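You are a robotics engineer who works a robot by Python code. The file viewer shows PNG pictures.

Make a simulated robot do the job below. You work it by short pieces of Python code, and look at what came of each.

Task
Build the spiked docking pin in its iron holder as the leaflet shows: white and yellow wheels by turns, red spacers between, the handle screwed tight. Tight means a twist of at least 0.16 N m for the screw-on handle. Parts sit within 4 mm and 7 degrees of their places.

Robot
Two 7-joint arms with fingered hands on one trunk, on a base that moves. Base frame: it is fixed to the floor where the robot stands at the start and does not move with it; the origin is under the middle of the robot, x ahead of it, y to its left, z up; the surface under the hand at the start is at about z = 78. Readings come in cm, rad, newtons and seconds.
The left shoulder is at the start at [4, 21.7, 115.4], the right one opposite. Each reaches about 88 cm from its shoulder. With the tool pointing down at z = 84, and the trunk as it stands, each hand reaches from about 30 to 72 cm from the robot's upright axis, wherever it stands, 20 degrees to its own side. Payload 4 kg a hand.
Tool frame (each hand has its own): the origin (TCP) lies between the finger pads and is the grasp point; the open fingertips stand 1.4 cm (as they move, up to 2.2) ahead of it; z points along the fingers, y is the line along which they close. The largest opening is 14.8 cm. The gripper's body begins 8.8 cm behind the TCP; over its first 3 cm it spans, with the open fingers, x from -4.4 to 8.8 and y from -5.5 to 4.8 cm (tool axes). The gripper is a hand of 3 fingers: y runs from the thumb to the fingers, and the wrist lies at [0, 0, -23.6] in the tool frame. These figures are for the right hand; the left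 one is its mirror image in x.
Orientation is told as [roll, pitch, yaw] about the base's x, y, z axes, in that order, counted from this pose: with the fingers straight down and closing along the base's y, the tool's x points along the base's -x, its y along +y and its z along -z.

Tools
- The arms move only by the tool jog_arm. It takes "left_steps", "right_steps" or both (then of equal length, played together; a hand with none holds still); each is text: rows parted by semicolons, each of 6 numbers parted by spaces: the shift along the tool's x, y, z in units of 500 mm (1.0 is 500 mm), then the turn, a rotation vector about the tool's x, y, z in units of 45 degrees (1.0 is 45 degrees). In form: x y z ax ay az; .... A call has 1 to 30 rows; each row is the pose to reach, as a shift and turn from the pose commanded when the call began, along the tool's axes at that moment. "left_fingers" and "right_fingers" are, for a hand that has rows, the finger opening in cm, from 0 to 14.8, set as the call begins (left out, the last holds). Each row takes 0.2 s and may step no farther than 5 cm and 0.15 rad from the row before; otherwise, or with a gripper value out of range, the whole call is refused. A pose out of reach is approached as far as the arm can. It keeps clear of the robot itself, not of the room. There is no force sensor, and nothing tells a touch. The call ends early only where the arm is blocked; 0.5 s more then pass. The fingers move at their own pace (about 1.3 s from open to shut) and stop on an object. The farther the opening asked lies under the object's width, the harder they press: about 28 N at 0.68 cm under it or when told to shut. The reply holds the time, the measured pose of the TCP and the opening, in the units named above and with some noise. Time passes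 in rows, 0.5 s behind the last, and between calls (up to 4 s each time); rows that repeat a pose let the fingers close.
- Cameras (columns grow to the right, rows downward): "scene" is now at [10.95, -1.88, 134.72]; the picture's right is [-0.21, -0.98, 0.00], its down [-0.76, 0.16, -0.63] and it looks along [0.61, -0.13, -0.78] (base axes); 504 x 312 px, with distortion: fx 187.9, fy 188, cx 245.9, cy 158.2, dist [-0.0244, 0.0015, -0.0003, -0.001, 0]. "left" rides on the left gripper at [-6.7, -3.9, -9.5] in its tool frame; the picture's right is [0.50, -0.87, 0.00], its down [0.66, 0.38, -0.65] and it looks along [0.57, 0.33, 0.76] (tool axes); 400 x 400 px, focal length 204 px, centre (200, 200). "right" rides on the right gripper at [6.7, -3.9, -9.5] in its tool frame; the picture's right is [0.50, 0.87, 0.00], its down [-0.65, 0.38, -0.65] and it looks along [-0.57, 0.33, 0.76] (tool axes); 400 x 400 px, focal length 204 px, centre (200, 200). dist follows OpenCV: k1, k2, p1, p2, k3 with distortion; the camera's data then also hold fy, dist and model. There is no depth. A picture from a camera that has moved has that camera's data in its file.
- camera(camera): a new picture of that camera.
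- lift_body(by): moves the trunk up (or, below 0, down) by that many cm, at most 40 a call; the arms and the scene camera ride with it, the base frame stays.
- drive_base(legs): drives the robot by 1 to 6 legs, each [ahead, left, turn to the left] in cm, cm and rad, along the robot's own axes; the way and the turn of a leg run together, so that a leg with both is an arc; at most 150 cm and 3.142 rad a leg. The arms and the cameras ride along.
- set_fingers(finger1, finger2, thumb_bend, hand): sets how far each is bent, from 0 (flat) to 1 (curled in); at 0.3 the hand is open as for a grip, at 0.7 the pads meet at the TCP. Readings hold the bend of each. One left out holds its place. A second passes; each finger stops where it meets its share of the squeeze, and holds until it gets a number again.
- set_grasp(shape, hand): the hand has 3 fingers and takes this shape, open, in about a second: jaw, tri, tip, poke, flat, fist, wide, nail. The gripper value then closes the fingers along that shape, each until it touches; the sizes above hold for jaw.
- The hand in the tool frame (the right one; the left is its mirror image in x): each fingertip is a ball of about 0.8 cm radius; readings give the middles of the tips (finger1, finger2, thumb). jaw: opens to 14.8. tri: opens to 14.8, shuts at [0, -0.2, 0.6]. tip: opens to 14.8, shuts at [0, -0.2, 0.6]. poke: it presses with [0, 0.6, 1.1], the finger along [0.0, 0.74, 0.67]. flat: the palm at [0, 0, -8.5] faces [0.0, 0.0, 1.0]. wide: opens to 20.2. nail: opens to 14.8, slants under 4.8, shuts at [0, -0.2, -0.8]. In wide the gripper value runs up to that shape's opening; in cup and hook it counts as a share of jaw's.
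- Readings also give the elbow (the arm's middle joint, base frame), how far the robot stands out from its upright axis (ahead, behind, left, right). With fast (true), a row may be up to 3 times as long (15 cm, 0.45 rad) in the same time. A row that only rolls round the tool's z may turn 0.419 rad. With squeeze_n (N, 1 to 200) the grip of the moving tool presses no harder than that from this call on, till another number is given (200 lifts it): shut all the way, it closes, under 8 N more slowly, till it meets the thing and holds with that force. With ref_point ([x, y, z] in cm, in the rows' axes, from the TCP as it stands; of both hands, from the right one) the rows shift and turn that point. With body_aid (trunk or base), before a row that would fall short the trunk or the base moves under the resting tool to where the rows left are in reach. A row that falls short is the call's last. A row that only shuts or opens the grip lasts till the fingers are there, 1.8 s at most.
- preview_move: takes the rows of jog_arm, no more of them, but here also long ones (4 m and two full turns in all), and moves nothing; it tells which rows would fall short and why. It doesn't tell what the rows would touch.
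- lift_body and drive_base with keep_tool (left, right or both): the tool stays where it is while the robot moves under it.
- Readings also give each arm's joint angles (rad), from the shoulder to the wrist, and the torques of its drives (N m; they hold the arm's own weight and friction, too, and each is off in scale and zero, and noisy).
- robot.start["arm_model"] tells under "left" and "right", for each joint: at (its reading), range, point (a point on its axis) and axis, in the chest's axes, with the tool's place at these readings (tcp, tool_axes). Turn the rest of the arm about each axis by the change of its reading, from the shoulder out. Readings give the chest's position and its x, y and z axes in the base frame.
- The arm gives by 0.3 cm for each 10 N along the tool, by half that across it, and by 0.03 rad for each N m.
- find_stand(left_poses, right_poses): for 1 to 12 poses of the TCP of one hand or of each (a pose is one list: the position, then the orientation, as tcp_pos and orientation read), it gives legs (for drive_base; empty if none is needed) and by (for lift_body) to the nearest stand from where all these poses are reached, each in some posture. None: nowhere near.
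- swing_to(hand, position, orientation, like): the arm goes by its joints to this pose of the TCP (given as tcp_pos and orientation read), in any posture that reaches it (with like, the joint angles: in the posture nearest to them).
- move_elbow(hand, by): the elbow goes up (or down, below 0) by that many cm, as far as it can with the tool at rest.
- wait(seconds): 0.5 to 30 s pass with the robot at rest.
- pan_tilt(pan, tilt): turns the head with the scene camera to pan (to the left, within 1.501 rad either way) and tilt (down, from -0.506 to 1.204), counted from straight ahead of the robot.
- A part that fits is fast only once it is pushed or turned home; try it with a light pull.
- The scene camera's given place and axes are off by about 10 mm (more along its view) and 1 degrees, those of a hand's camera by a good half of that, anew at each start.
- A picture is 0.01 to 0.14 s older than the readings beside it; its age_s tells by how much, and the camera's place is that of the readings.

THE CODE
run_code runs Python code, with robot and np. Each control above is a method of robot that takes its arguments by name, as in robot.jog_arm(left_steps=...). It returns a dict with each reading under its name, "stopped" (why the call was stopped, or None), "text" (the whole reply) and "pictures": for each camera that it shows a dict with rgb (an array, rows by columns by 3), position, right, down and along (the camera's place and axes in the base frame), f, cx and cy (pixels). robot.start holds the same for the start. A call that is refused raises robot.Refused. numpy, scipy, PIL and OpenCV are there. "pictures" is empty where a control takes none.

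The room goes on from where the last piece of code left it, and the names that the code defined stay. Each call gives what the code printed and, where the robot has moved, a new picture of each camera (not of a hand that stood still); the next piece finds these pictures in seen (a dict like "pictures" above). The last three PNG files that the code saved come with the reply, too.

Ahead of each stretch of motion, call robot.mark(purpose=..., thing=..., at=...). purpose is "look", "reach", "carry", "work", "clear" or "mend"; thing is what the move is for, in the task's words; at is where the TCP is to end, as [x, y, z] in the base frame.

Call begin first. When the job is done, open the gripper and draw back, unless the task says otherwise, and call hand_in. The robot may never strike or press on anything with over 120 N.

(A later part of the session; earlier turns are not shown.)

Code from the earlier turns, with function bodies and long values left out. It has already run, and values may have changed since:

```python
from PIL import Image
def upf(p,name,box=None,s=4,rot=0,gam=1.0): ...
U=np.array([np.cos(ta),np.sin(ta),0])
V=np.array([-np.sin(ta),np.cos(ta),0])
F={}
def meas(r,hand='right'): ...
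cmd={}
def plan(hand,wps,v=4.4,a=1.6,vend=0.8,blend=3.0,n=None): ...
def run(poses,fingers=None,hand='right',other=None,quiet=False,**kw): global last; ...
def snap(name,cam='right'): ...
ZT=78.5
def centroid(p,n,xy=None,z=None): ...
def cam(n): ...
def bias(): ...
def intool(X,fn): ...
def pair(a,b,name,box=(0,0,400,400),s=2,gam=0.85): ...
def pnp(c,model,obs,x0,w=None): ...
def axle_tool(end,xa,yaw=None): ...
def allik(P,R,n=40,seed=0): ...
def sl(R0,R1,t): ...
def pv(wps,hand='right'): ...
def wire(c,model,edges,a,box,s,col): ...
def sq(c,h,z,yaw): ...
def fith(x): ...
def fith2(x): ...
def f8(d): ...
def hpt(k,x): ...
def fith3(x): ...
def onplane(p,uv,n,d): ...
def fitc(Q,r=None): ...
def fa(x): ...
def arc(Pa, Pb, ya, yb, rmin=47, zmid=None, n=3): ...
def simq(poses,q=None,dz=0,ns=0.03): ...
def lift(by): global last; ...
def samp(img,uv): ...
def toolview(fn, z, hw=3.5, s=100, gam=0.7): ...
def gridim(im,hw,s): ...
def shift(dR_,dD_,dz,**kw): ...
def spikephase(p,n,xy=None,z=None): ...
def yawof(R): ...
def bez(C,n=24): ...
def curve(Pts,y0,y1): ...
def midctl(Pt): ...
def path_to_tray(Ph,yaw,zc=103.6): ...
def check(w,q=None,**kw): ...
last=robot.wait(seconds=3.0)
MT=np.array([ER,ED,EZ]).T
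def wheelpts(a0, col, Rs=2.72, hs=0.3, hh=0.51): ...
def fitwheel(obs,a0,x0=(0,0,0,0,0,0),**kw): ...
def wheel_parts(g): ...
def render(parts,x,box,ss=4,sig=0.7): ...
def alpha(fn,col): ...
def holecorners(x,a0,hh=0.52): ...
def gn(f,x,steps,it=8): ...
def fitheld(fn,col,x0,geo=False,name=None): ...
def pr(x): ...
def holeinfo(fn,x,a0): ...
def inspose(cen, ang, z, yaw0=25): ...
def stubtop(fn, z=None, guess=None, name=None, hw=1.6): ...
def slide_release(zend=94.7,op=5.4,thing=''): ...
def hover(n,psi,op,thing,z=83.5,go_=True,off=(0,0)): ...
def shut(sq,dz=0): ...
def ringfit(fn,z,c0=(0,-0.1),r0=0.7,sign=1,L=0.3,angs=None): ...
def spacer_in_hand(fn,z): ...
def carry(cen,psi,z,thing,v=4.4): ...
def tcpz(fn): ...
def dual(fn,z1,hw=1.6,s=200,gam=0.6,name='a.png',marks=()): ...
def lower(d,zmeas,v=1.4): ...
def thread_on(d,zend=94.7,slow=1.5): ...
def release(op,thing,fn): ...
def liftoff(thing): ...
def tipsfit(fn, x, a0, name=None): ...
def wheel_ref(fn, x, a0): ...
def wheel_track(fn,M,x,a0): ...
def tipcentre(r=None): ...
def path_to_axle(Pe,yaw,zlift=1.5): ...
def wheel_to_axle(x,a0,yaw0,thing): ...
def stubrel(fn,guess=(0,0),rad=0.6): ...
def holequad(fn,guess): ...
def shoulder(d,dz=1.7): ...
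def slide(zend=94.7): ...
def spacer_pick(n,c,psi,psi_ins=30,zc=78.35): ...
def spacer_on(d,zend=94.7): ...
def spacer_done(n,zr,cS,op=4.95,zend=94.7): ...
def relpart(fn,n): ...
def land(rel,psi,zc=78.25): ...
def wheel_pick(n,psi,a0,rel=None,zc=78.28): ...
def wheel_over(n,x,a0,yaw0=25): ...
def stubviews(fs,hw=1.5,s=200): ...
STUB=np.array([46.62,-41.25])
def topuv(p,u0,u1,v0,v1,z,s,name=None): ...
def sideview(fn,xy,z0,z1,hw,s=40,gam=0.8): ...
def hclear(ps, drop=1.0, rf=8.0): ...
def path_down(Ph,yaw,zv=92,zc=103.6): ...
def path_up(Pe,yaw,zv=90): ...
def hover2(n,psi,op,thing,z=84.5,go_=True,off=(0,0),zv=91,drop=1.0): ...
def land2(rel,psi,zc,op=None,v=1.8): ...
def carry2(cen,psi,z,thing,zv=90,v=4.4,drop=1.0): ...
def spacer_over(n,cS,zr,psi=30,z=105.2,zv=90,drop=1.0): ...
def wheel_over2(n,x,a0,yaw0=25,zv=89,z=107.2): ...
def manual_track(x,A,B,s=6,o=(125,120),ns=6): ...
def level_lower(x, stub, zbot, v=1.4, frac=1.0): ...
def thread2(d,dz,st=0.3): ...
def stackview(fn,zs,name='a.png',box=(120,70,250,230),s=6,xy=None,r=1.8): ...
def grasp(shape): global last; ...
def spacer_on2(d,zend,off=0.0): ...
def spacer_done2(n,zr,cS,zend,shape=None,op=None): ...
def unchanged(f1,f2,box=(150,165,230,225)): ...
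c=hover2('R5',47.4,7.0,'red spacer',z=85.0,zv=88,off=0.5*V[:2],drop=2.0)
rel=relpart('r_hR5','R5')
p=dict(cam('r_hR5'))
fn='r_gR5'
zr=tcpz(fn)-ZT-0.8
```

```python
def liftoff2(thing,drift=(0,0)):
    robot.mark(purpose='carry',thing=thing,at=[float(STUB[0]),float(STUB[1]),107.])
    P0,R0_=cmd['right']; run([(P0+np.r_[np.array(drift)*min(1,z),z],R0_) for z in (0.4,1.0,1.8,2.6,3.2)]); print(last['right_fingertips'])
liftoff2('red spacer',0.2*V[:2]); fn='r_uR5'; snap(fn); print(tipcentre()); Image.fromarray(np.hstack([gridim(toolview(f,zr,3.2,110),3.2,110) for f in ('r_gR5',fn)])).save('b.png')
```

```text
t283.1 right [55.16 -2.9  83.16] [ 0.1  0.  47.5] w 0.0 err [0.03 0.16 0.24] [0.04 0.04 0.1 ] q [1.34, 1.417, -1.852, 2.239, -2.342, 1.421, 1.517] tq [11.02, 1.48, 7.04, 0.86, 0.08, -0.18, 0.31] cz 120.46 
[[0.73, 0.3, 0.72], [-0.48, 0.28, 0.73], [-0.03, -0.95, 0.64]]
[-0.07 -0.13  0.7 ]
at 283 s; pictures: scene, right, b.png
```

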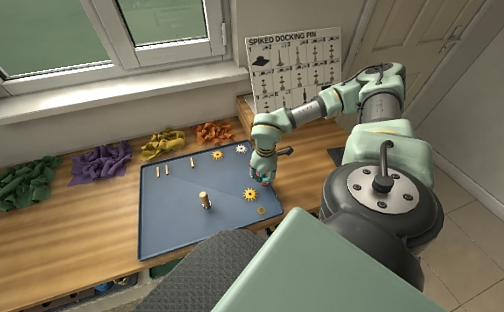

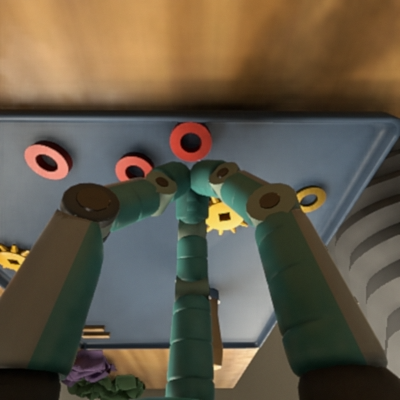

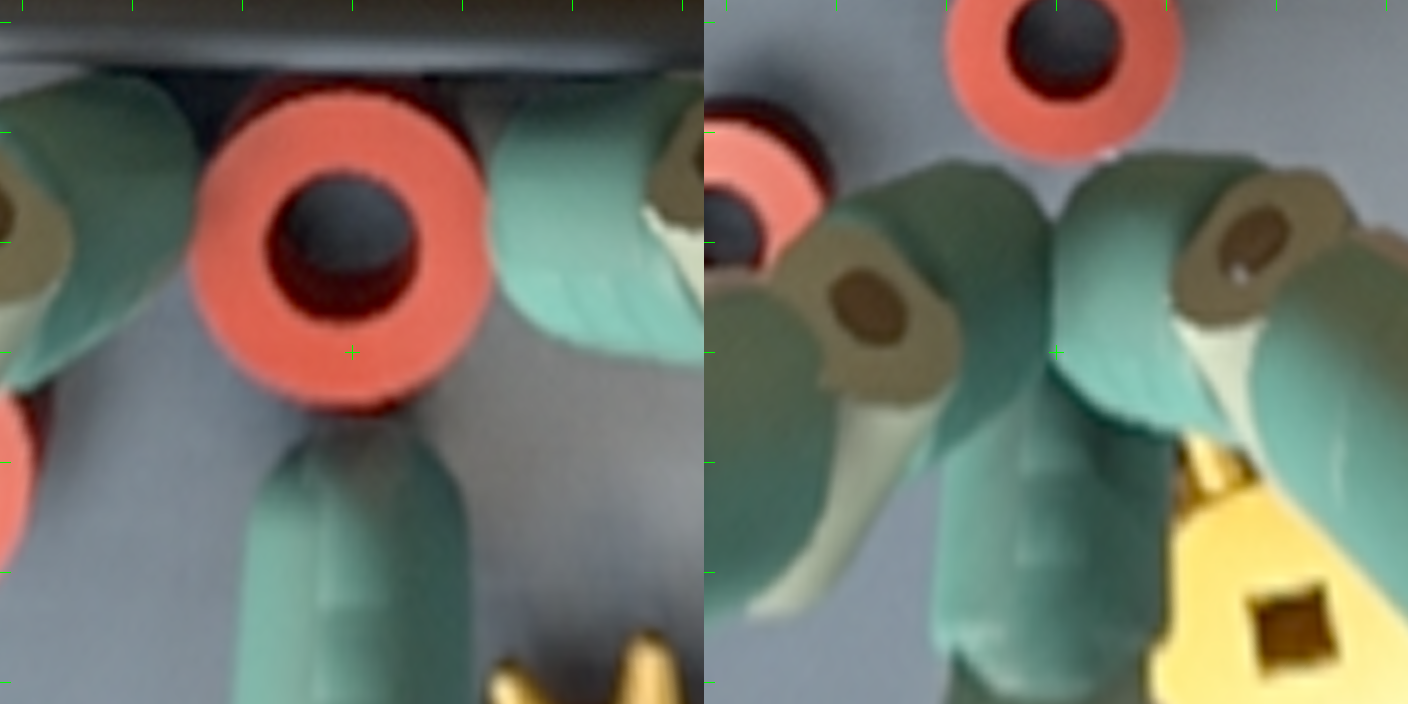

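```python
def ringrel(fn,c0,h=0.8):
    # top-face centre of a ring on the tray, relative to the TCP (world axes)
    z=tcpz(fn)-ZT-h; c,r,e=ringfit(fn,z,c0,0.7,1,0.35); P,R=meas(F[fn]['read']); w=R@MT@np.r_[c,z]; print('ring',np.round(c,2),round(r,2),round(e,3),'rel',np.round(w[:2],2),'uv',np.round([(P+w)[:2]@U[:2],(P+w)[:2]@V[:2]],2)); return w[:2]
rel=ringrel('r_uR5',(0.05,-1.2))
P0,R0=cmd['right']; A=np.r_[P0[:2]+rel+0.15*V[:2],80.42]; B=A+np.r_[1.25*V[:2],0]
robot.mark(purpose='mend',thing='red spacer',at=list(map(float,B)))
ps=plan('right',[(A+[0,0,1.2],None),(A,None)],v=1.2,a=0.6,vend=0.2,blend=0.6)+[(A+(B-A)*t,R0) for t in (0.1,0.3,0.55,0.8,1.0)]
run(ps); print(last['right_fingertips']); snap('r_sR5'); upf(F['r_sR5'],'a.png',(90,100,310,280),5,gam=0.7)
```

```text
ring [-0.06 -1.33] 0.71 0.017 rel [-0.23 -1.31] uv [54.53  7.88]
t285.6 right [55.25 -2.88 80.89] [-0.3 -0.1 47.5] w 0.0 err [0.04 0.12 0.47] [-0.15 -0.33  0.1 ] q [1.281, 1.388, -1.862, 2.199, -2.368, 1.354, 1.555] tq [7.75, 1.63, 4.85, 1.1, 0.09, -0.29, 0.3] cz 120.52 
[[0.73, 0.3, 0.72], [-0.47, 0.26, 0.55], [-0.05, -0.8, 0.6]]
at 286 s; pictures: scene, right, a.png
```

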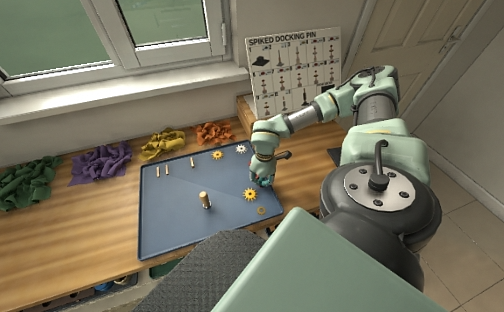

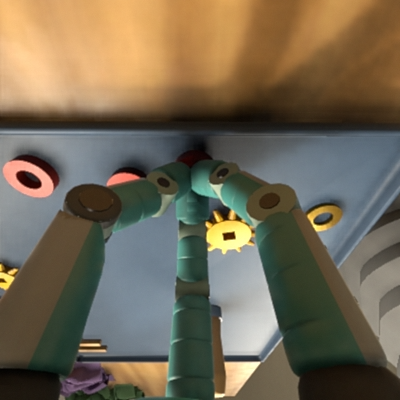

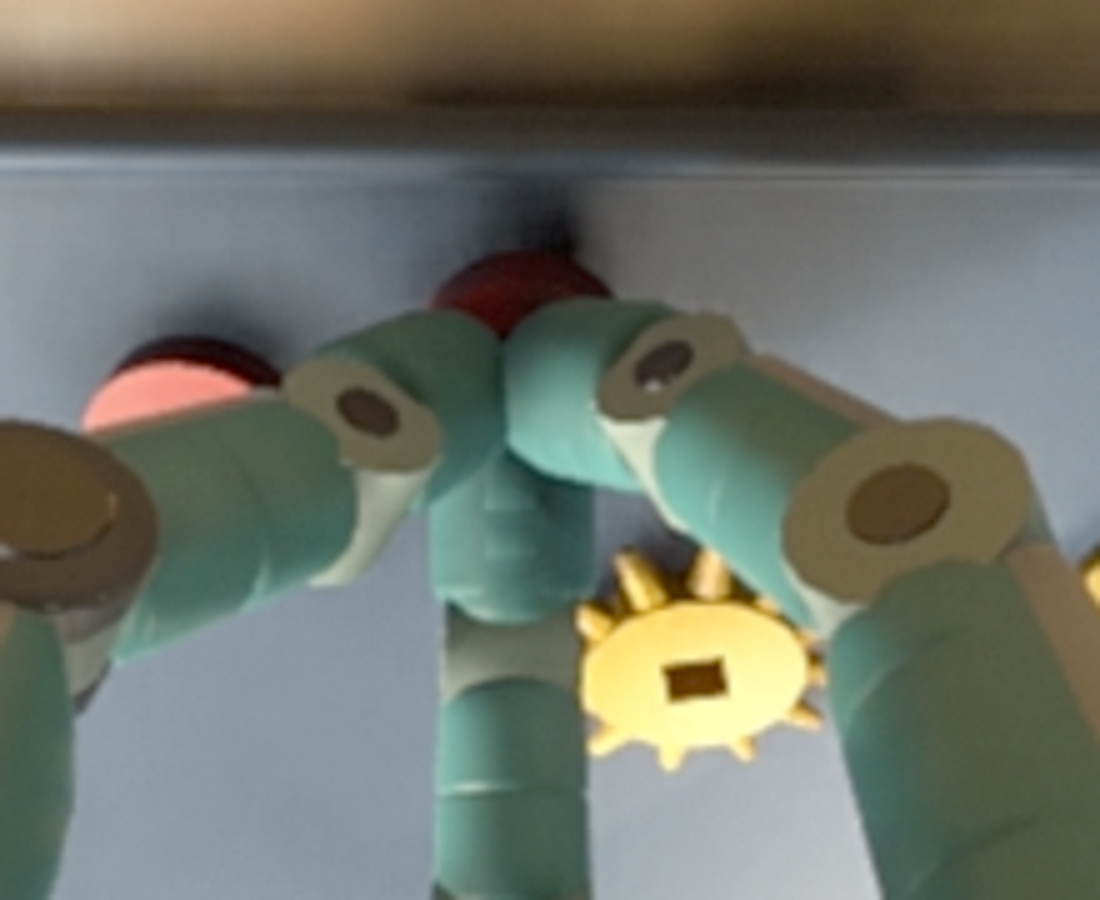

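```python
P0,R0=cmd['right']; robot.mark(purpose='mend',thing='red spacer',at=[float(P0[0]),float(P0[1]),79.9])
run([(P0+[0,0,z],R0) for z in (0.45,0.7,0.7)],fingers=3.8,squeeze_n=20); print(last['right_fingertips']); snap('r_tR5'); rel=ringrel('r_tR5',(0.05,-0.2))
Image.fromarray(gridim(toolview('r_tR5',tcpz('r_tR5')-ZT-0.8,5,90),5,90)).save('a.png')
```

```text
t286.5 right [55.29 -2.93 81.14] [-0.1  0.  47.4] w 3.66 err [0.08 0.07 0.02] [-0.04 -0.04  0.04] q [1.288, 1.393, -1.855, 2.208, -2.361, 1.368, 1.545] tq [11.48, 3.16, 6.67, 1.47, 0.16, -0.14, 0.3] cz 120.53 
[[2.32, 1.32, 0.61], [-2.33, 1.26, 0.6], [0.06, -2.7, 0.59]]
ring [ 0.18 -0.25] 0.7 0.014 rel [-0.23 -0.2 ] uv [54.42  8.95]
at 287 s; pictures: scene, right, a.png
```

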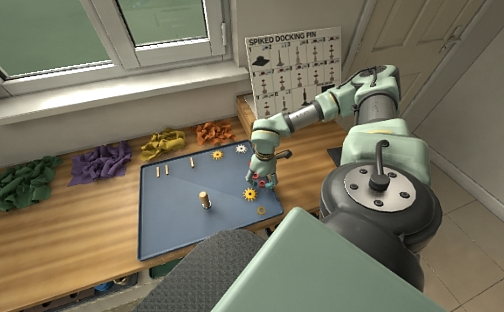

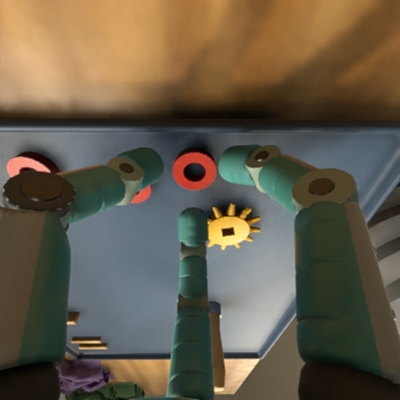

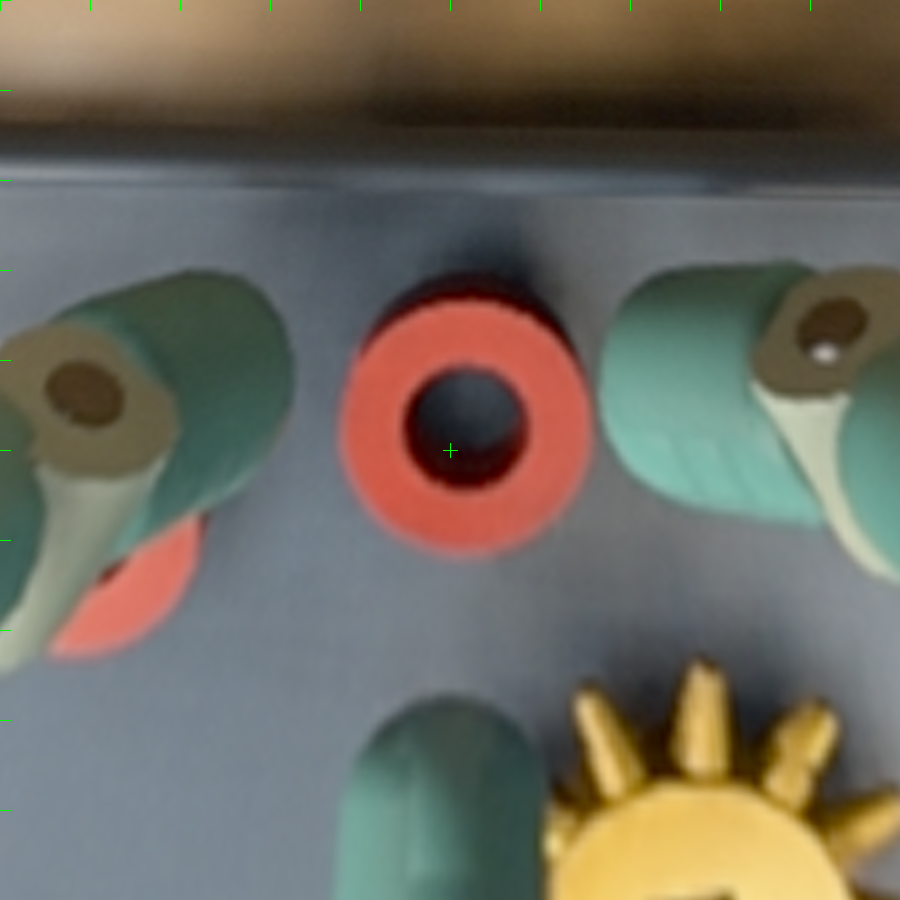

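```python
P0,R0=cmd['right']; Pg=np.r_[P0[:2]+rel+0.07*V[:2],79.66]
run([(np.r_[P0[:2]+(Pg-P0)[:2]*f,z],R0) for f,z in ((0.7,80.9),(1,80.5),(1,80.0),(1,79.66))]); print('ball heights',[round(float(last['right_tcp_pos'][2]-t[2]-ZT),2) for t in last['right_fingertips']])
shut(3); fn='r_gR5'; snap(fn); zr=tcpz(fn)-ZT-0.8; cS,r2=spacer_in_hand(fn,zr); print(zr,tipcentre()); Image.fromarray(gridim(toolview(fn,zr,3.2,110),3.2,110)).save('a.png')
```

```text
t287.7 right [55.11 -2.98 79.92] [-0.1 -0.1 47.4] w 3.75 err [0.12 0.15 0.26] [ 0.   -0.08  0.04] q [1.304, 1.379, -1.922, 2.19, -2.374, 1.314, 1.581] tq [11.26, 1.97, 5.37, 0.86, 0.03, -0.38, 0.28] cz 120.58 
ball heights [0.81, 0.82, 0.83]
t288.5 right [55.19 -3.02 80.08] [-0.4 -0.2 47.5] w 2.24 err [0.2  0.11 0.42] [-0.1  -0.45  0.1 ] q [1.306, 1.379, -1.922, 2.19, -2.377, 1.314, 1.583] tq [8.99, 2.75, 4.41, 1.65, 0.38, -0.1, 0.22] cz 120.57 
[[1.78, 1.12, 0.56], [-1.82, 0.95, 0.59], [-0.06, -1.9, 0.7]]
ball heights [1.02, 0.99, 0.88]
r_gR5 hole [ 0.15 -0.03] 0.699 0.018 outer [ 0.15 -0.03] 1.421 0.013
0.777065994418163 [0.03 0.06 0.62]
at 288 s; pictures: scene, right, a.png
```

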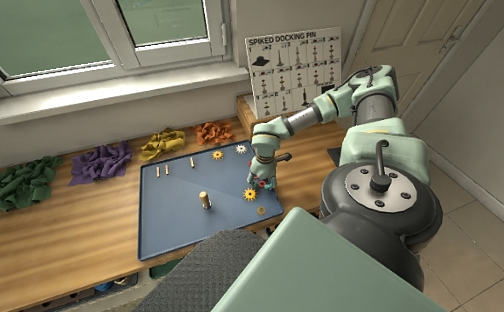

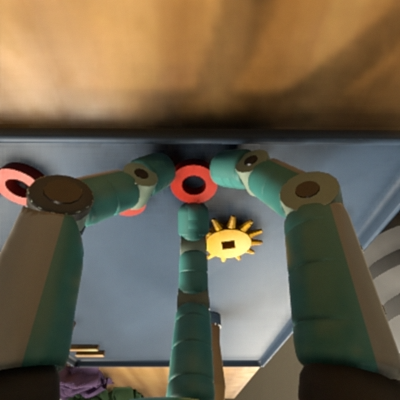

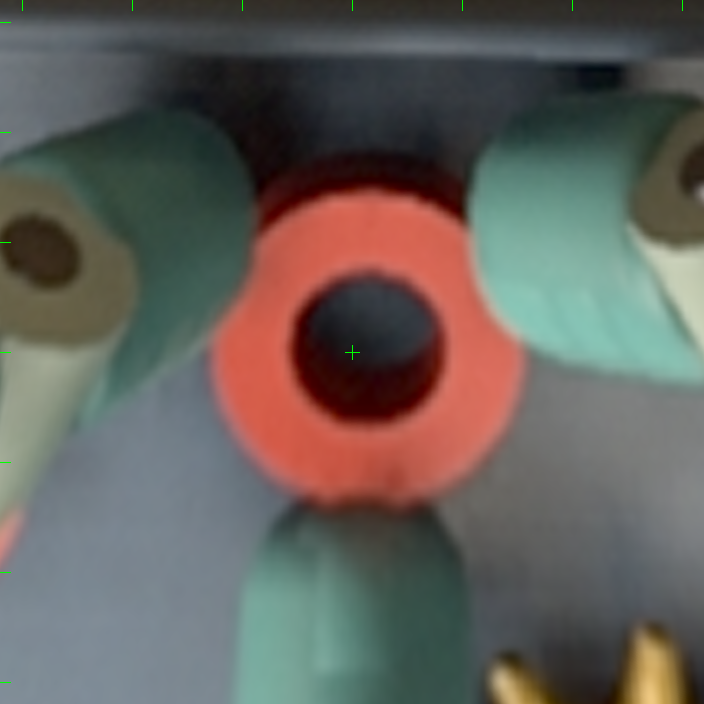

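```python
liftoff2('red spacer'); fn='r_uR5'; snap(fn); c2,r2=spacer_in_hand(fn,zr); Image.fromarray(np.hstack([gridim(toolview(f,zr,3.2,110),3.2,110) for f in ('r_gR5',fn)])).save('b.png')
assert last['right_gripper_width']>2.0 and np.linalg.norm(c2-cS)<0.25 and abs(r2-1.4)<0.08
cS,rel=spacer_over('R5',c2,zr,psi=30,z=106.7,zv=85,drop=2.0)
```

```text
t290.0 right [54.96 -3.05 82.89] [ 0.  -0.1 47.5] w 2.48 err [-0.03  0.08  0.03] [ 0.04 -0.04  0.1 ] q [1.36, 1.421, -1.88, 2.241, -2.342, 1.41, 1.52] tq [11.41, 1.37, 7.0, 1.02, 0.04, -0.04, 0.38] cz 120.57 
[[1.78, 0.97, 0.63], [-1.71, 1.07, 0.56], [-0.03, -1.89, 0.57]]
r_uR5 hole [0.13 0.01] 0.717 0.016 outer [0.11 0.03] 1.44 0.017
rows 15 margins [1.31 0.54 0.7  0.22 0.53 0.55 1.5 ] err 0.0 umax 57.0 z near handle None qend [ 1.34  2.03 -1.2   1.4  -2.27  2.18 -0.04] every row is in reach
handle gap 11.1
t294.4 right [ 46.84 -41.32 106.64] [ 0.1  0.2 30. ] w 2.61 err [0.06 0.07 0.14] [ 0.01  0.21 -0.03] q [1.388, 2.021, -1.197, 1.396, -2.334, 2.246, -0.08] tq [-2.29, 3.18, 8.29, -0.56, 0.07, -0.07, 0.28] cz 120.57 
[[1.65, 1.0, 0.46], [-1.72, 0.99, 0.57], [-0.03, -1.89, 0.57]]
r_aR5 hole [ 0.09 -0.01] 0.744 0.021 outer [ 0.11 -0.07] 1.304 0.012
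r_aR5 stub rel [ 0.22 -0.13] score 0.169 z 4.91 world [ 46.59 -41.32]
at 294 s; pictures: scene, right, b.png, a.png
```

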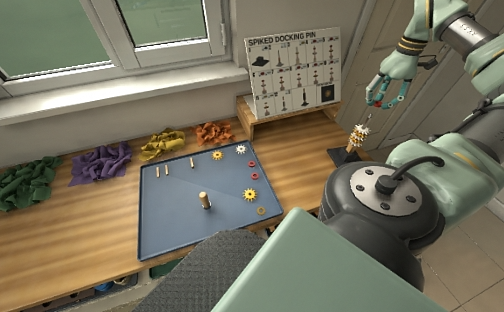

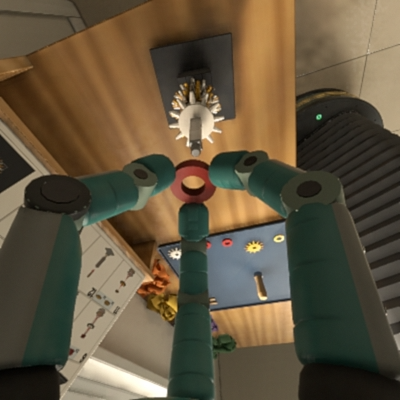

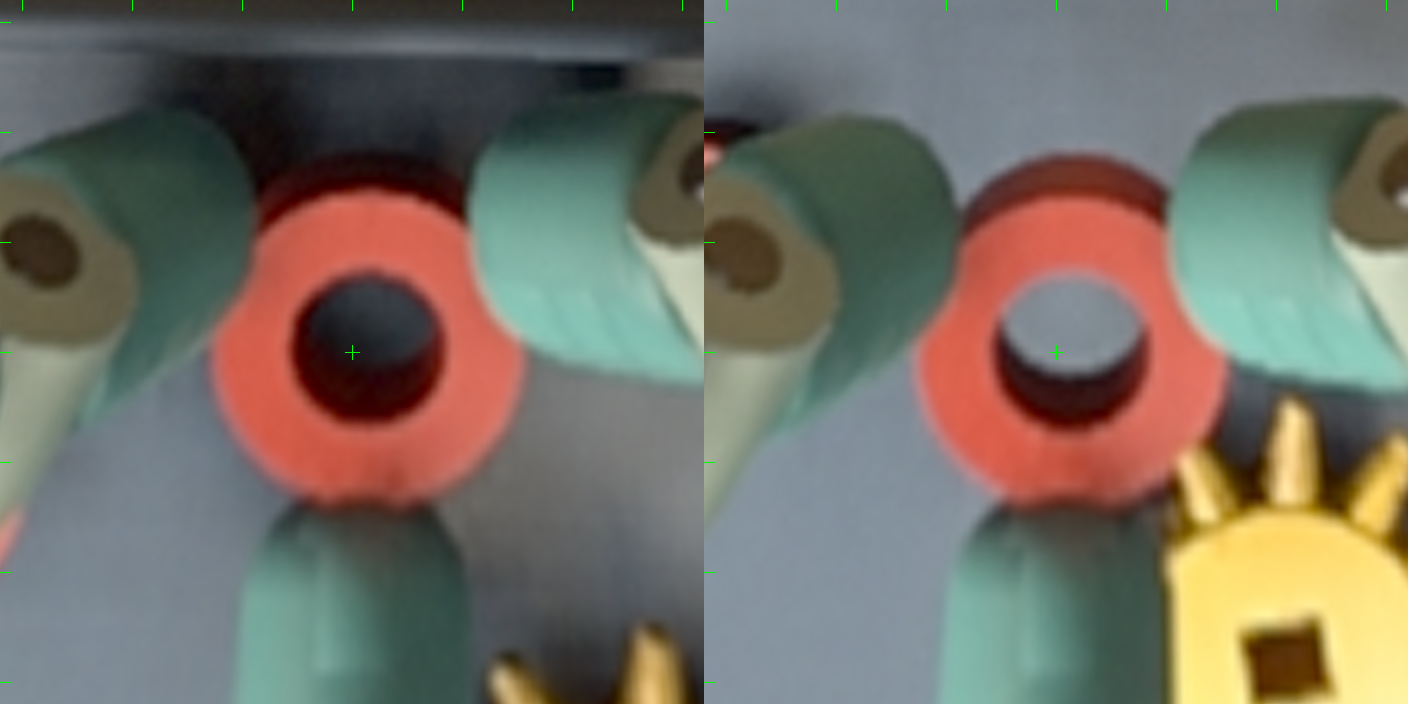

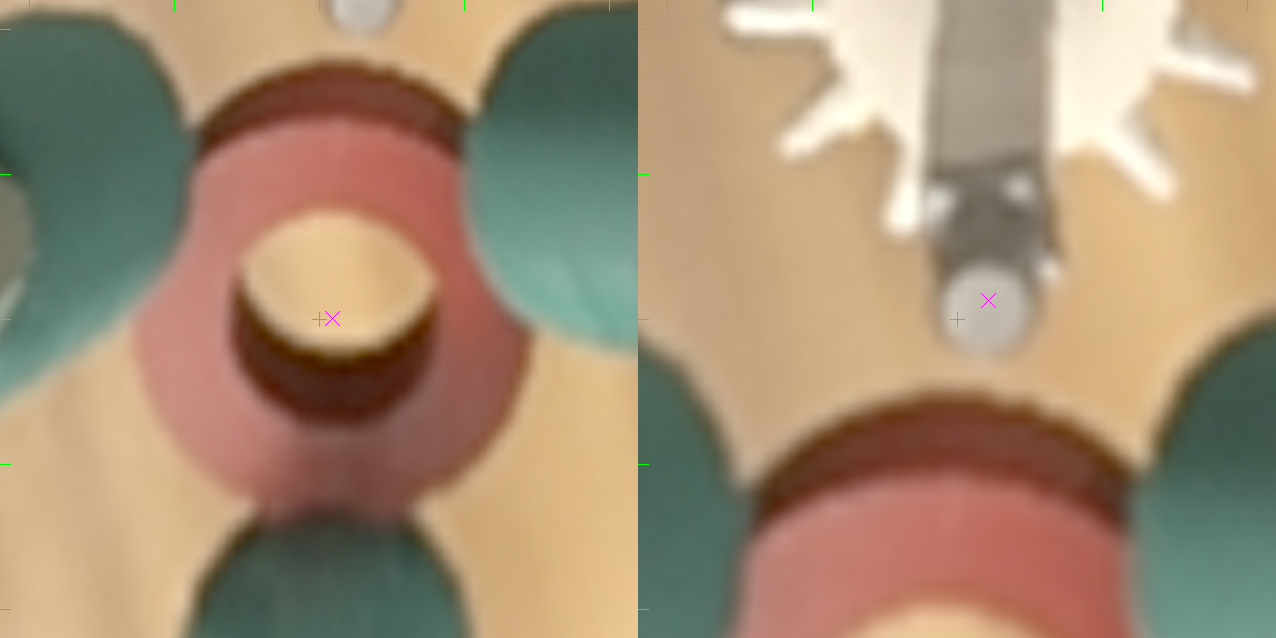

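```python
spacer_on2([0.1,0.0],97.3,1.45); spacer_done2('R5',zr,cS,97.3,shape='nail'); hover2('Y3',63,4.95,'yellow wheel',zv=87,go_=False); print(spikephase(cam('r_hR5'),'Y3'),centroid(cam('r_hR5'),'Y3'))
```

```text
t297.4 right [ 46.67 -41.26  97.58] [-0.2  0.1 30. ] w 2.52 err [-0.02  0.08  0.28] [-0.23 -0.06 -0.03] q [1.62, 2.046, -1.546, 1.461, -2.264, 1.998, 0.084] tq [-1.62, -0.34, 8.13, -0.29, 0.06, -0.24, 0.32] cz 120.03 
[[1.65, 1.0, 0.46], [-1.89, 1.0, 0.59], [-0.03, -1.89, 0.57]]
r_dR5 hole [0.06 0.03] 0.731 0.024 outer [-0.08  0.05] 1.374 0.039
t298.3 right [ 46.67 -41.26  97.58] [-0.2  0.1 30. ] w 13.91 err [-0.02  0.08  0.28] [-0.23 -0.06 -0.03] q [1.62, 2.046, -1.546, 1.461, -2.264, 1.998, 0.084] tq [-2.33, -1.19, 8.6, -0.21, 0.13, -0.21, 0.28] cz 120.03 
[[6.86, 3.96, 0.76], [-6.86, 4.02, 0.73], [-0.03, -7.87, 0.69]]
rows 17 margins [1.38 0.54 0.91 0.13 0.45 0.63 1.62] err 0.0 umax 56.8 z near handle None qend [ 1.22  1.27 -1.65  2.33 -2.42  1.61  1.38] every row is in reach
handle gap 6.0
(np.float64(13.361250381863334), np.float64(0.09509162842830249)) (array([53.77403108,  3.09675845]), np.float64(78.84773619627086), np.float64(2.407741431741018))
at 299 s; pictures: scene, right, b.png
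```

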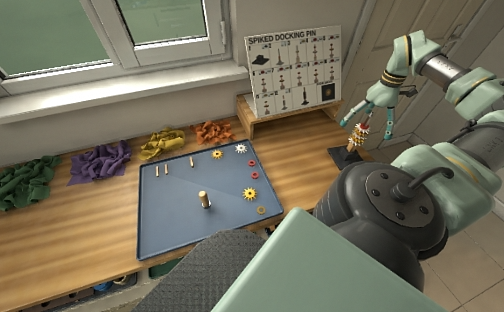

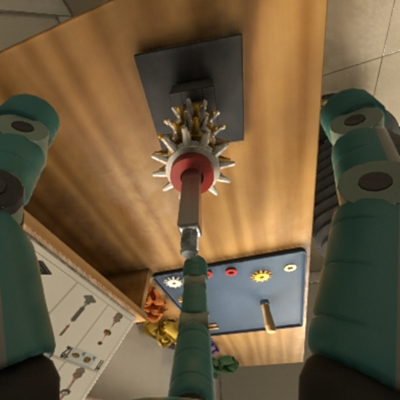

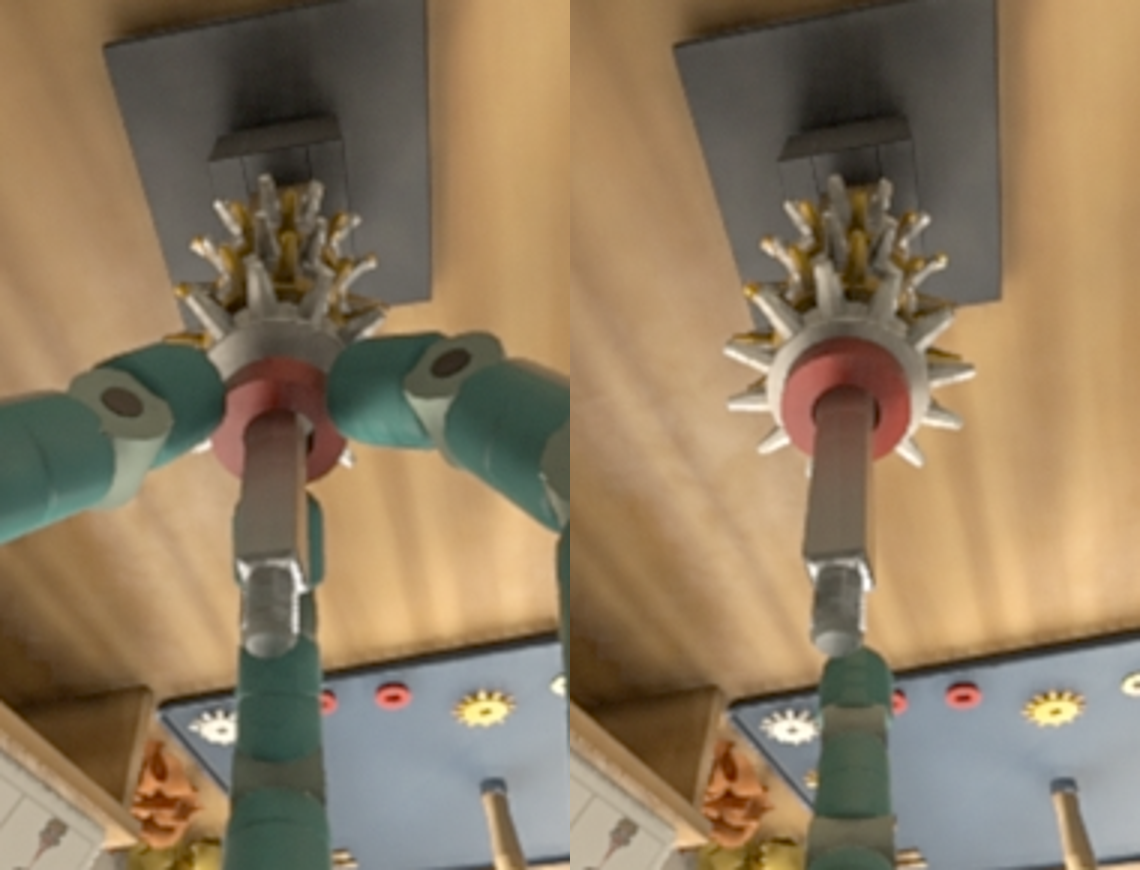

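```python
c=hover2('Y3',58.6,4.95,'yellow wheel',zv=87); rel=relpart('r_hY3','Y3'); print(spikephase(cam('r_hY3'),'Y3',c[0]))
```

```text
rows 17 margins [1.38 0.54 0.91 0.13 0.45 0.62 1.54] err 0.0 umax 56.8 z near handle None qend [ 1.23  1.27 -1.66  2.33 -2.41  1.61  1.46] every row is in reach
handle gap 5.68
t303.2 right [53.82  3.09 84.67] [ 0.2  0.1 58.4] w 4.96 err [-0.   -0.01  0.17] [ 0.04  0.18 -0.22] q [1.368, 1.278, -1.815, 2.358, -2.393, 1.559, 1.511] tq [12.05, 2.33, 6.83, 1.51, 0.12, -0.2, 0.28] cz 119.94 
[[2.86, 1.71, -0.77], [-2.86, 1.6, -0.76], [-0.01, -3.33, -0.72]]
Y3 [53.82268321  3.10392574] (array([53.80320444,  3.04408266]), np.float64(78.84773619627086), np.float64(2.354097516769387))
Y3 rel [-0.12 -0.15] via world [-0.02 -0.05]
(np.float64(13.372286634775648), np.float64(0.12914877972620542))
at 303 s; pictures: scene, right, a.png
```

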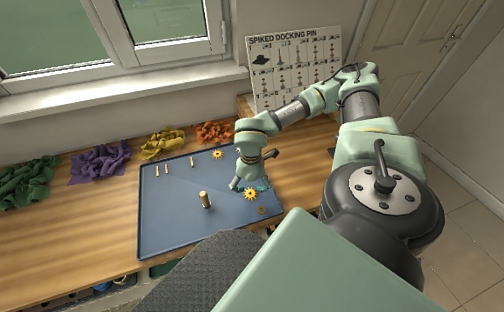

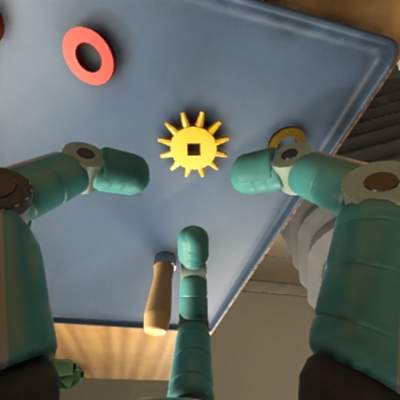

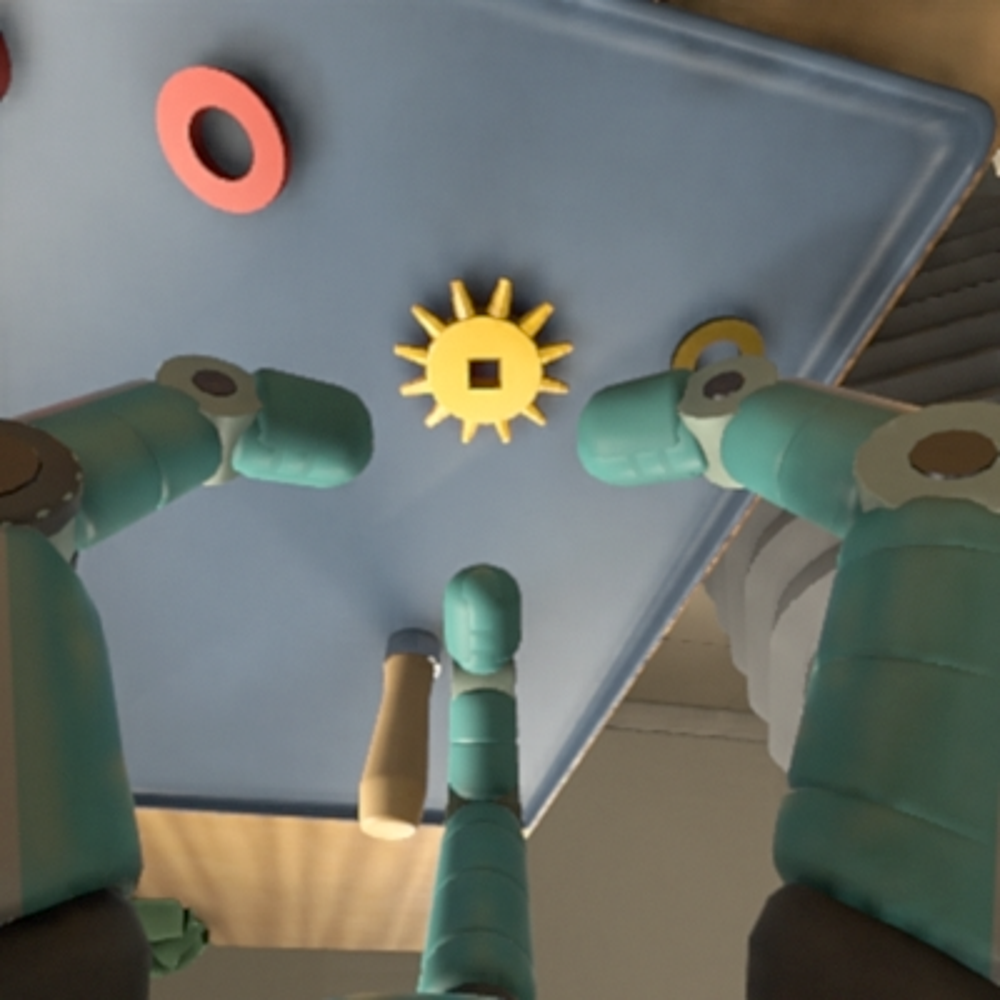

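```python
a0=0; x=wheel_pick('Y3',58.4,a0,rel=rel)
```

```text
t304.8 right [53.69  3.13 78.7 ] [ 0.2  0.1 58.4] w 4.94 err [-0.02  0.18  0.42] [ 0.04  0.18 -0.12] q [1.206, 1.225, -1.843, 2.257, -2.489, 1.41, 1.581] tq [12.24, 2.72, 6.05, 1.32, 0.07, -0.17, 0.31] cz 119.95 
[[2.86, 1.71, -0.77], [-2.86, 1.6, -0.76], [-0.01, -3.33, -0.72]]
ball heights [0.97, 0.96, 0.92]
on tray [-0.02  0.18 -0.56] [ 0.   0.  -0.5]
t305.6 right [53.79  3.12 78.68] [ 0.1  0.1 58.4] w 3.87 err [0.08 0.17 0.4 ] [-0.02  0.08 -0.12] q [1.208, 1.225, -1.843, 2.258, -2.489, 1.414, 1.581] tq [12.27, 3.53, 5.79, 1.54, 0.07, -0.15, 0.12] cz 120.02 
[[2.37, 1.38, -0.74], [-2.39, 1.38, -0.76], [-0.02, -2.82, -0.77]]
ball heights [0.92, 0.94, 0.95]
t307.2 right [53.66  2.92 81.73] [ 0.2  0.1 58.4] w 2.85 err [-0.05 -0.03  0.25] [ 0.04  0.18 -0.12] q [1.269, 1.26, -1.813, 2.314, -2.449, 1.491, 1.539] tq [13.74, 2.61, 6.13, 1.61, 0.14, -0.21, 0.19] cz 120.01 
[[2.26, 1.15, -0.43], [-2.31, 1.19, -0.4], [0.03, -2.8, -0.48]]
held [-0.1  -0.   -0.03] [ 0.6 -1.1  0.1] 0.47 [-0.14 -0.07 -0.44] (array([-0.08596656,  0.01654278, -0.03100039]), np.float64(-2.0461688385985175), array([0.94860152, 0.95723018, 1.06094493, 1.05211195]))
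at 307 s; pictures: scene, right, a.png
```

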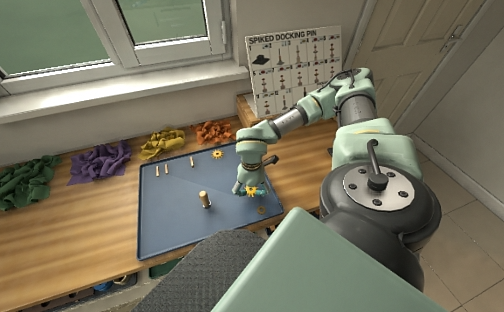

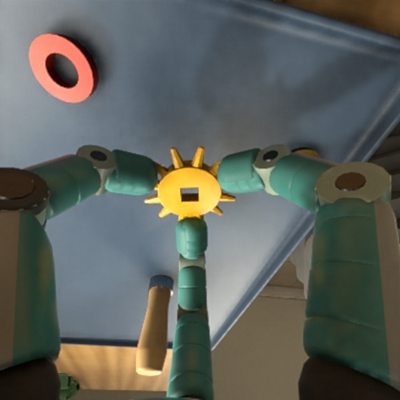

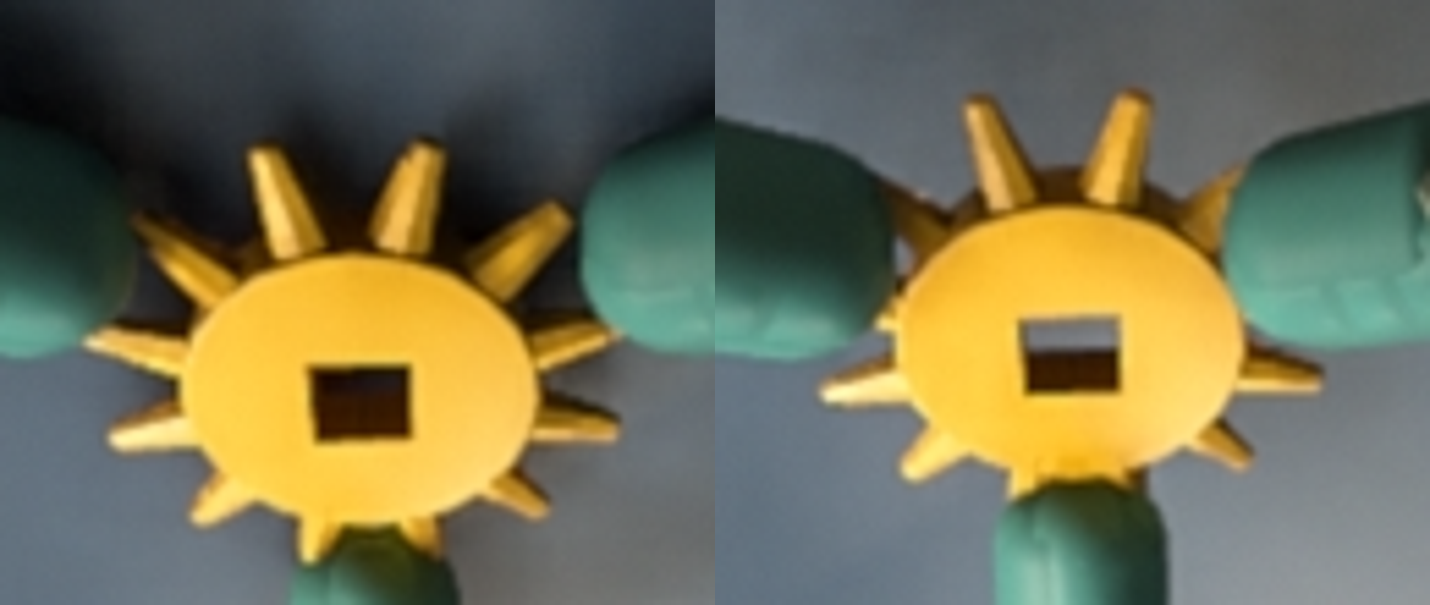

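```python
hc,rel=wheel_over2('Y3',x,a0,zv=84); print(tipcentre()); pair('r_uY3','r_aY3','b.png',(125,120,245,230),6,gam=0.9)
```

```text
psi 38.488472336812094
rows 16 margins [1.28 0.54 0.76 0.13 0.43 0.48 1.48] err 0.0 umax 57.0 z near handle None qend [ 1.33  2.02 -1.16  1.39 -2.3   2.24 -0.23] every row is in reach
handle gap 5.86
t312.2 right [ 46.67 -41.2  107.28] [-0.3  0.2 38.3] w 3.02 err [0.09 0.08 0.28] [-0.33 -0.04 -0.21] q [1.365, 2.033, -1.164, 1.41, -2.334, 2.258, -0.227] tq [-2.72, 3.19, 8.24, -0.55, 0.07, -0.09, 0.33] cz 120.36 
[[2.32, 1.09, -0.58], [-2.28, 1.1, -0.5], [-0.02, -2.91, -0.57]]
hole [-0.14  0.01 -0.03] 2.0 [1.05 1.07 1.   1.07]
r_aY3 stub rel [-0.08 -0.25] score 0.152 z 5.51 world [ 46.65 -41.46]
[-0.2  -0.13 -0.55]
at 312 s; pictures: scene, right, a.png, b.png
```

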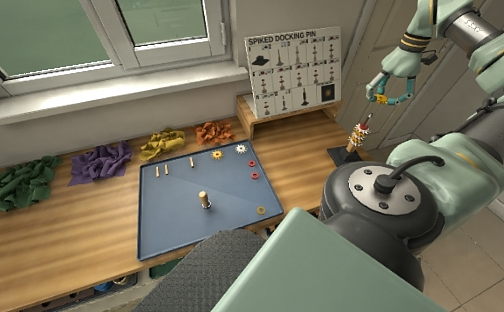

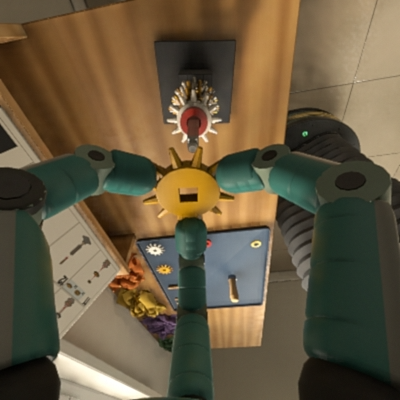

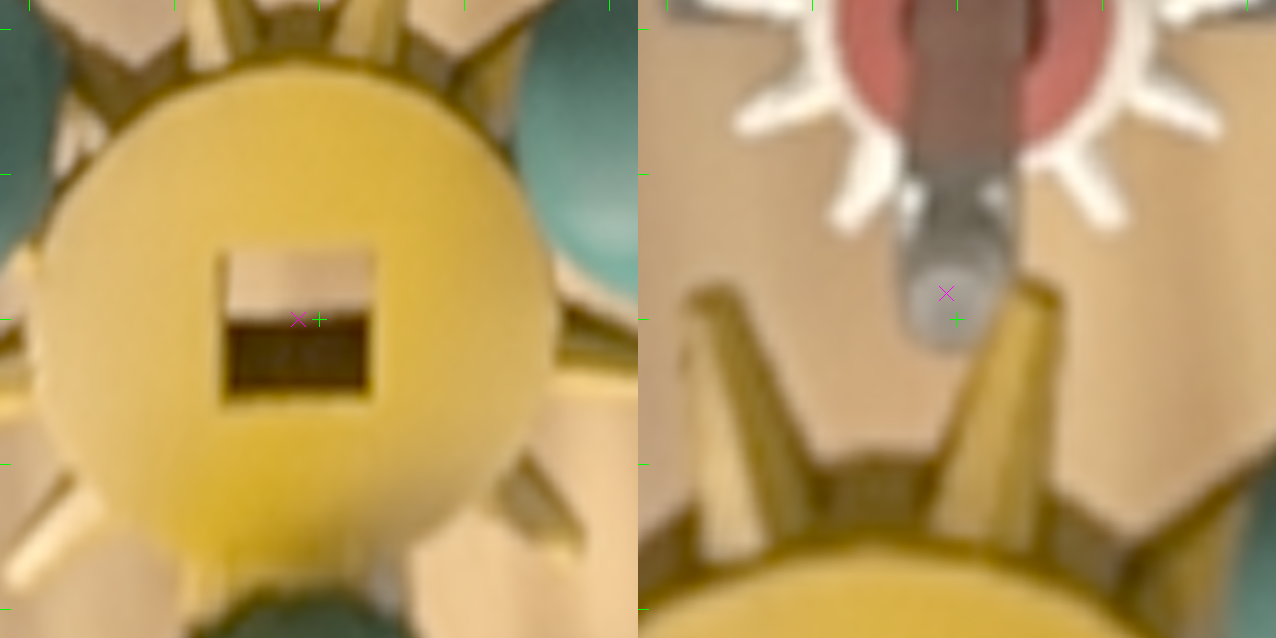

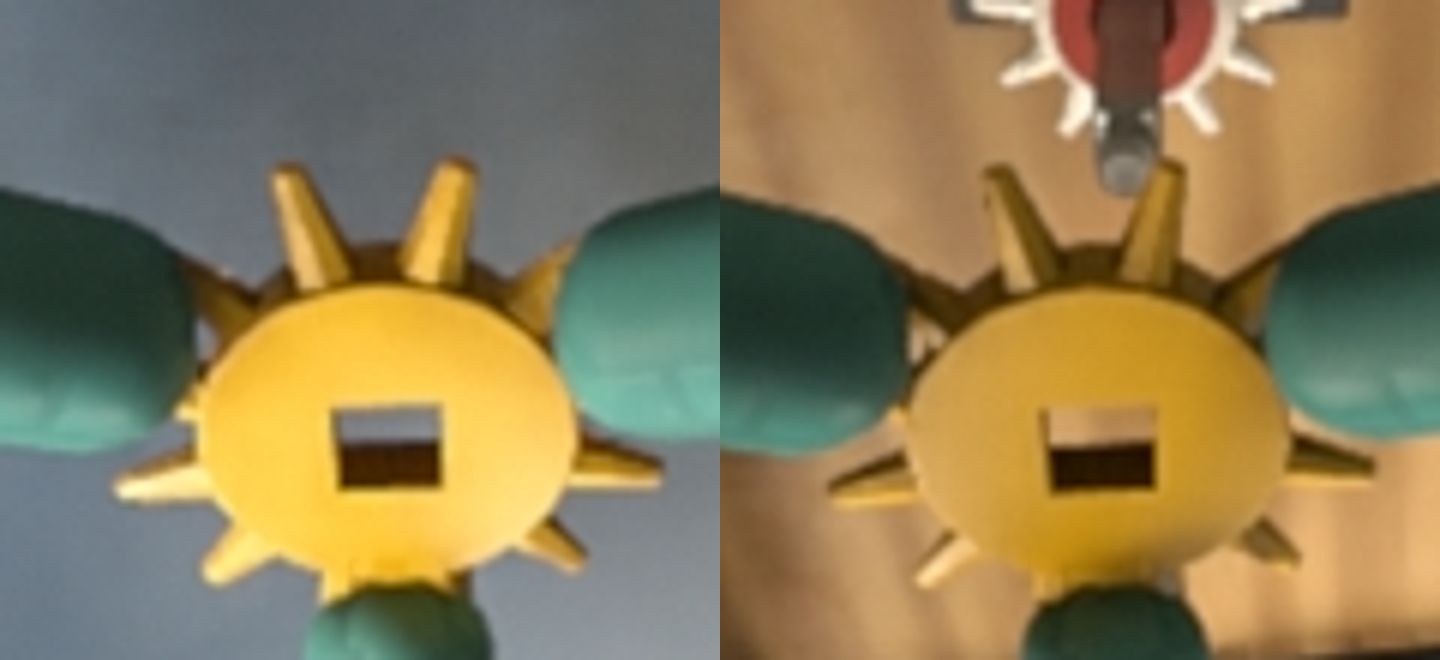

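```python
x[2]=-0.18; lower([0.08,-0.04],101.8); snap('r_bY3'); dual('r_bY3',x[2]); print(tipcentre(),tcpz('r_bY3'))
```

```text
t313.9 right [ 46.59 -41.18 101.84] [-0.3  0.1 38.3] w 3.02 err [0.1  0.11 0.24] [-0.3  -0.09 -0.21] q [1.513, 2.044, -1.384, 1.456, -2.283, 2.105, -0.12] tq [-1.68, 0.58, 7.67, -0.42, 0.13, -0.26, 0.27] cz 120.36 
[-0.2  -0.13 -0.55] 101.89329919753496
at 314 s; pictures: scene, right, a.png
```

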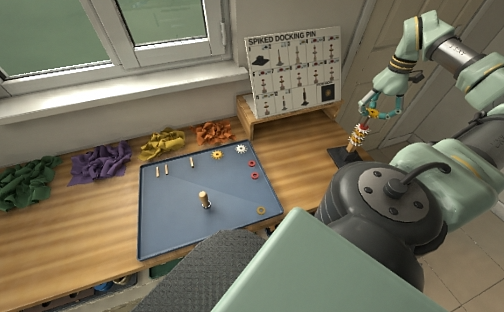

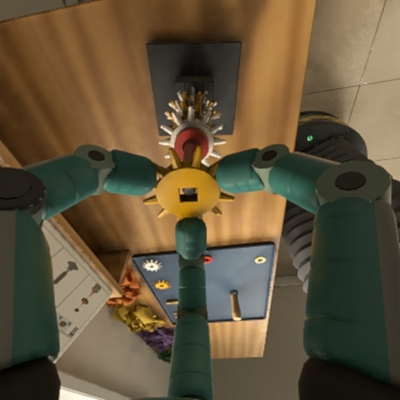

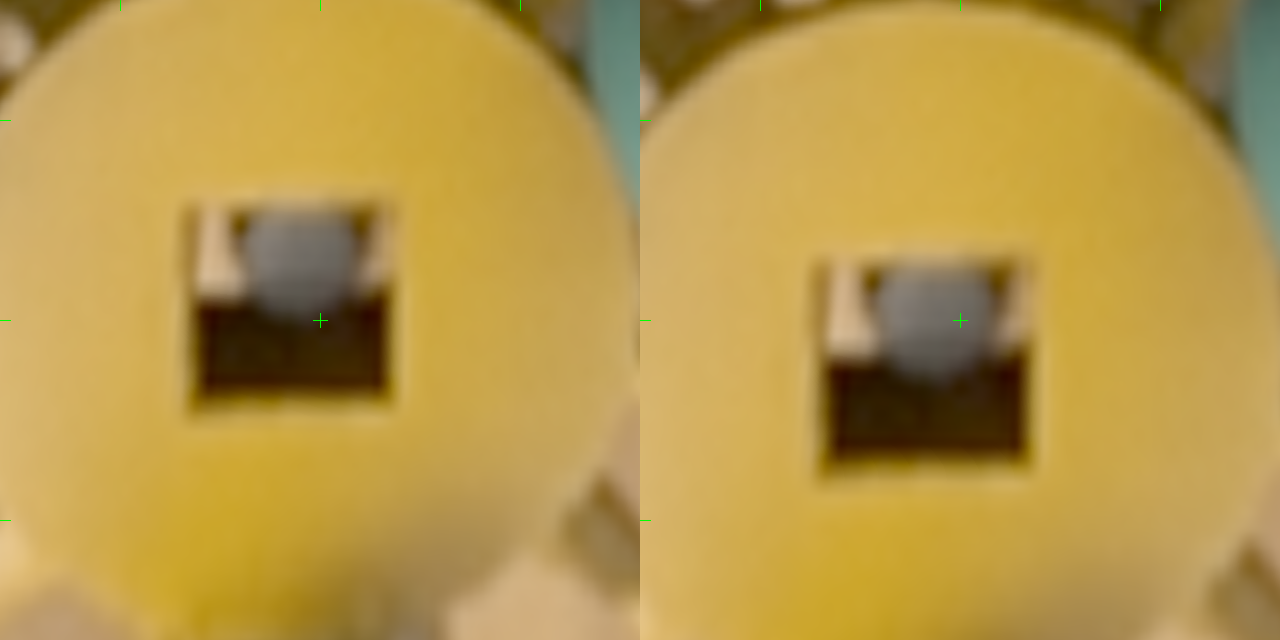

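```python
shoulder([0.03,0.03],1.9); snap('r_cY3'); u=unchanged('r_bY3','r_cY3'); print(tipcentre(),u)
a=np.array(upf(F['r_cY3'],'a.png',(110,70,270,260),5,gam=0.8))
assert np.linalg.norm(u[0])<0.8 and last['right_gripper_width']>2.6
slide(97.1); P0=cmd['right'][0]; robot.mark(purpose='clear',thing='yellow wheel',at=[float(P0[0]),float(P0[1]),104.]); grasp('jaw'); snap('r_fY3')
Image.fromarray(np.hstack([a,stackview('r_fY3',[96.8,97.3],box=(110,70,270,260),s=5)])).save('a.png')
```

```text
t315.7 right [ 46.55 -41.15  99.93] [-0.3  0.2 38.3] w 3.02 err [0.08 0.1  0.23] [-0.33 -0.04 -0.21] q [1.59, 2.047, -1.471, 1.468, -2.299, 2.072, -0.098] tq [-2.36, -0.08, 8.22, -0.04, 0.09, -0.24, 0.28] cz 120.44 
[[2.32, 1.09, -0.58], [-2.2, 1.19, -0.55], [-0.02, -2.91, -0.57]]
[-0.17 -0.13 -0.57] ((0.4383908820221123, 0.12519713379704456), 0.6732115377982457)
t317.3 right [ 46.48 -41.05  97.28] [-0.2  0.2 38.3] w 3.02 err [0.01 0.2  0.18] [-0.24  0.03 -0.21] q [1.644, 2.053, -1.571, 1.471, -2.274, 1.993, -0.056] tq [-2.01, -0.99, 8.34, -0.13, -0.04, -0.25, 0.31] cz 120.44 
[[2.32, 1.09, -0.58], [-2.2, 1.19, -0.55], [-0.02, -2.91, -0.57]]
t318.3 right [ 46.49 -41.05  97.29] [-0.3  0.2 38.3] w 14.17 err [0.02 0.2  0.19] [-0.33 -0.04 -0.21] q [1.644, 2.053, -1.571, 1.471, -2.274, 1.993, -0.056] tq [-2.77, -2.03, 8.17, -0.35, -0.05, -0.17, 0.18] cz 120.44 
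[[6.83, 3.89, 0.69], [-6.84, 3.93, 0.72], [0.0, -8.02, 0.69]]
at 318 s; pictures: scene, right, a.png
```

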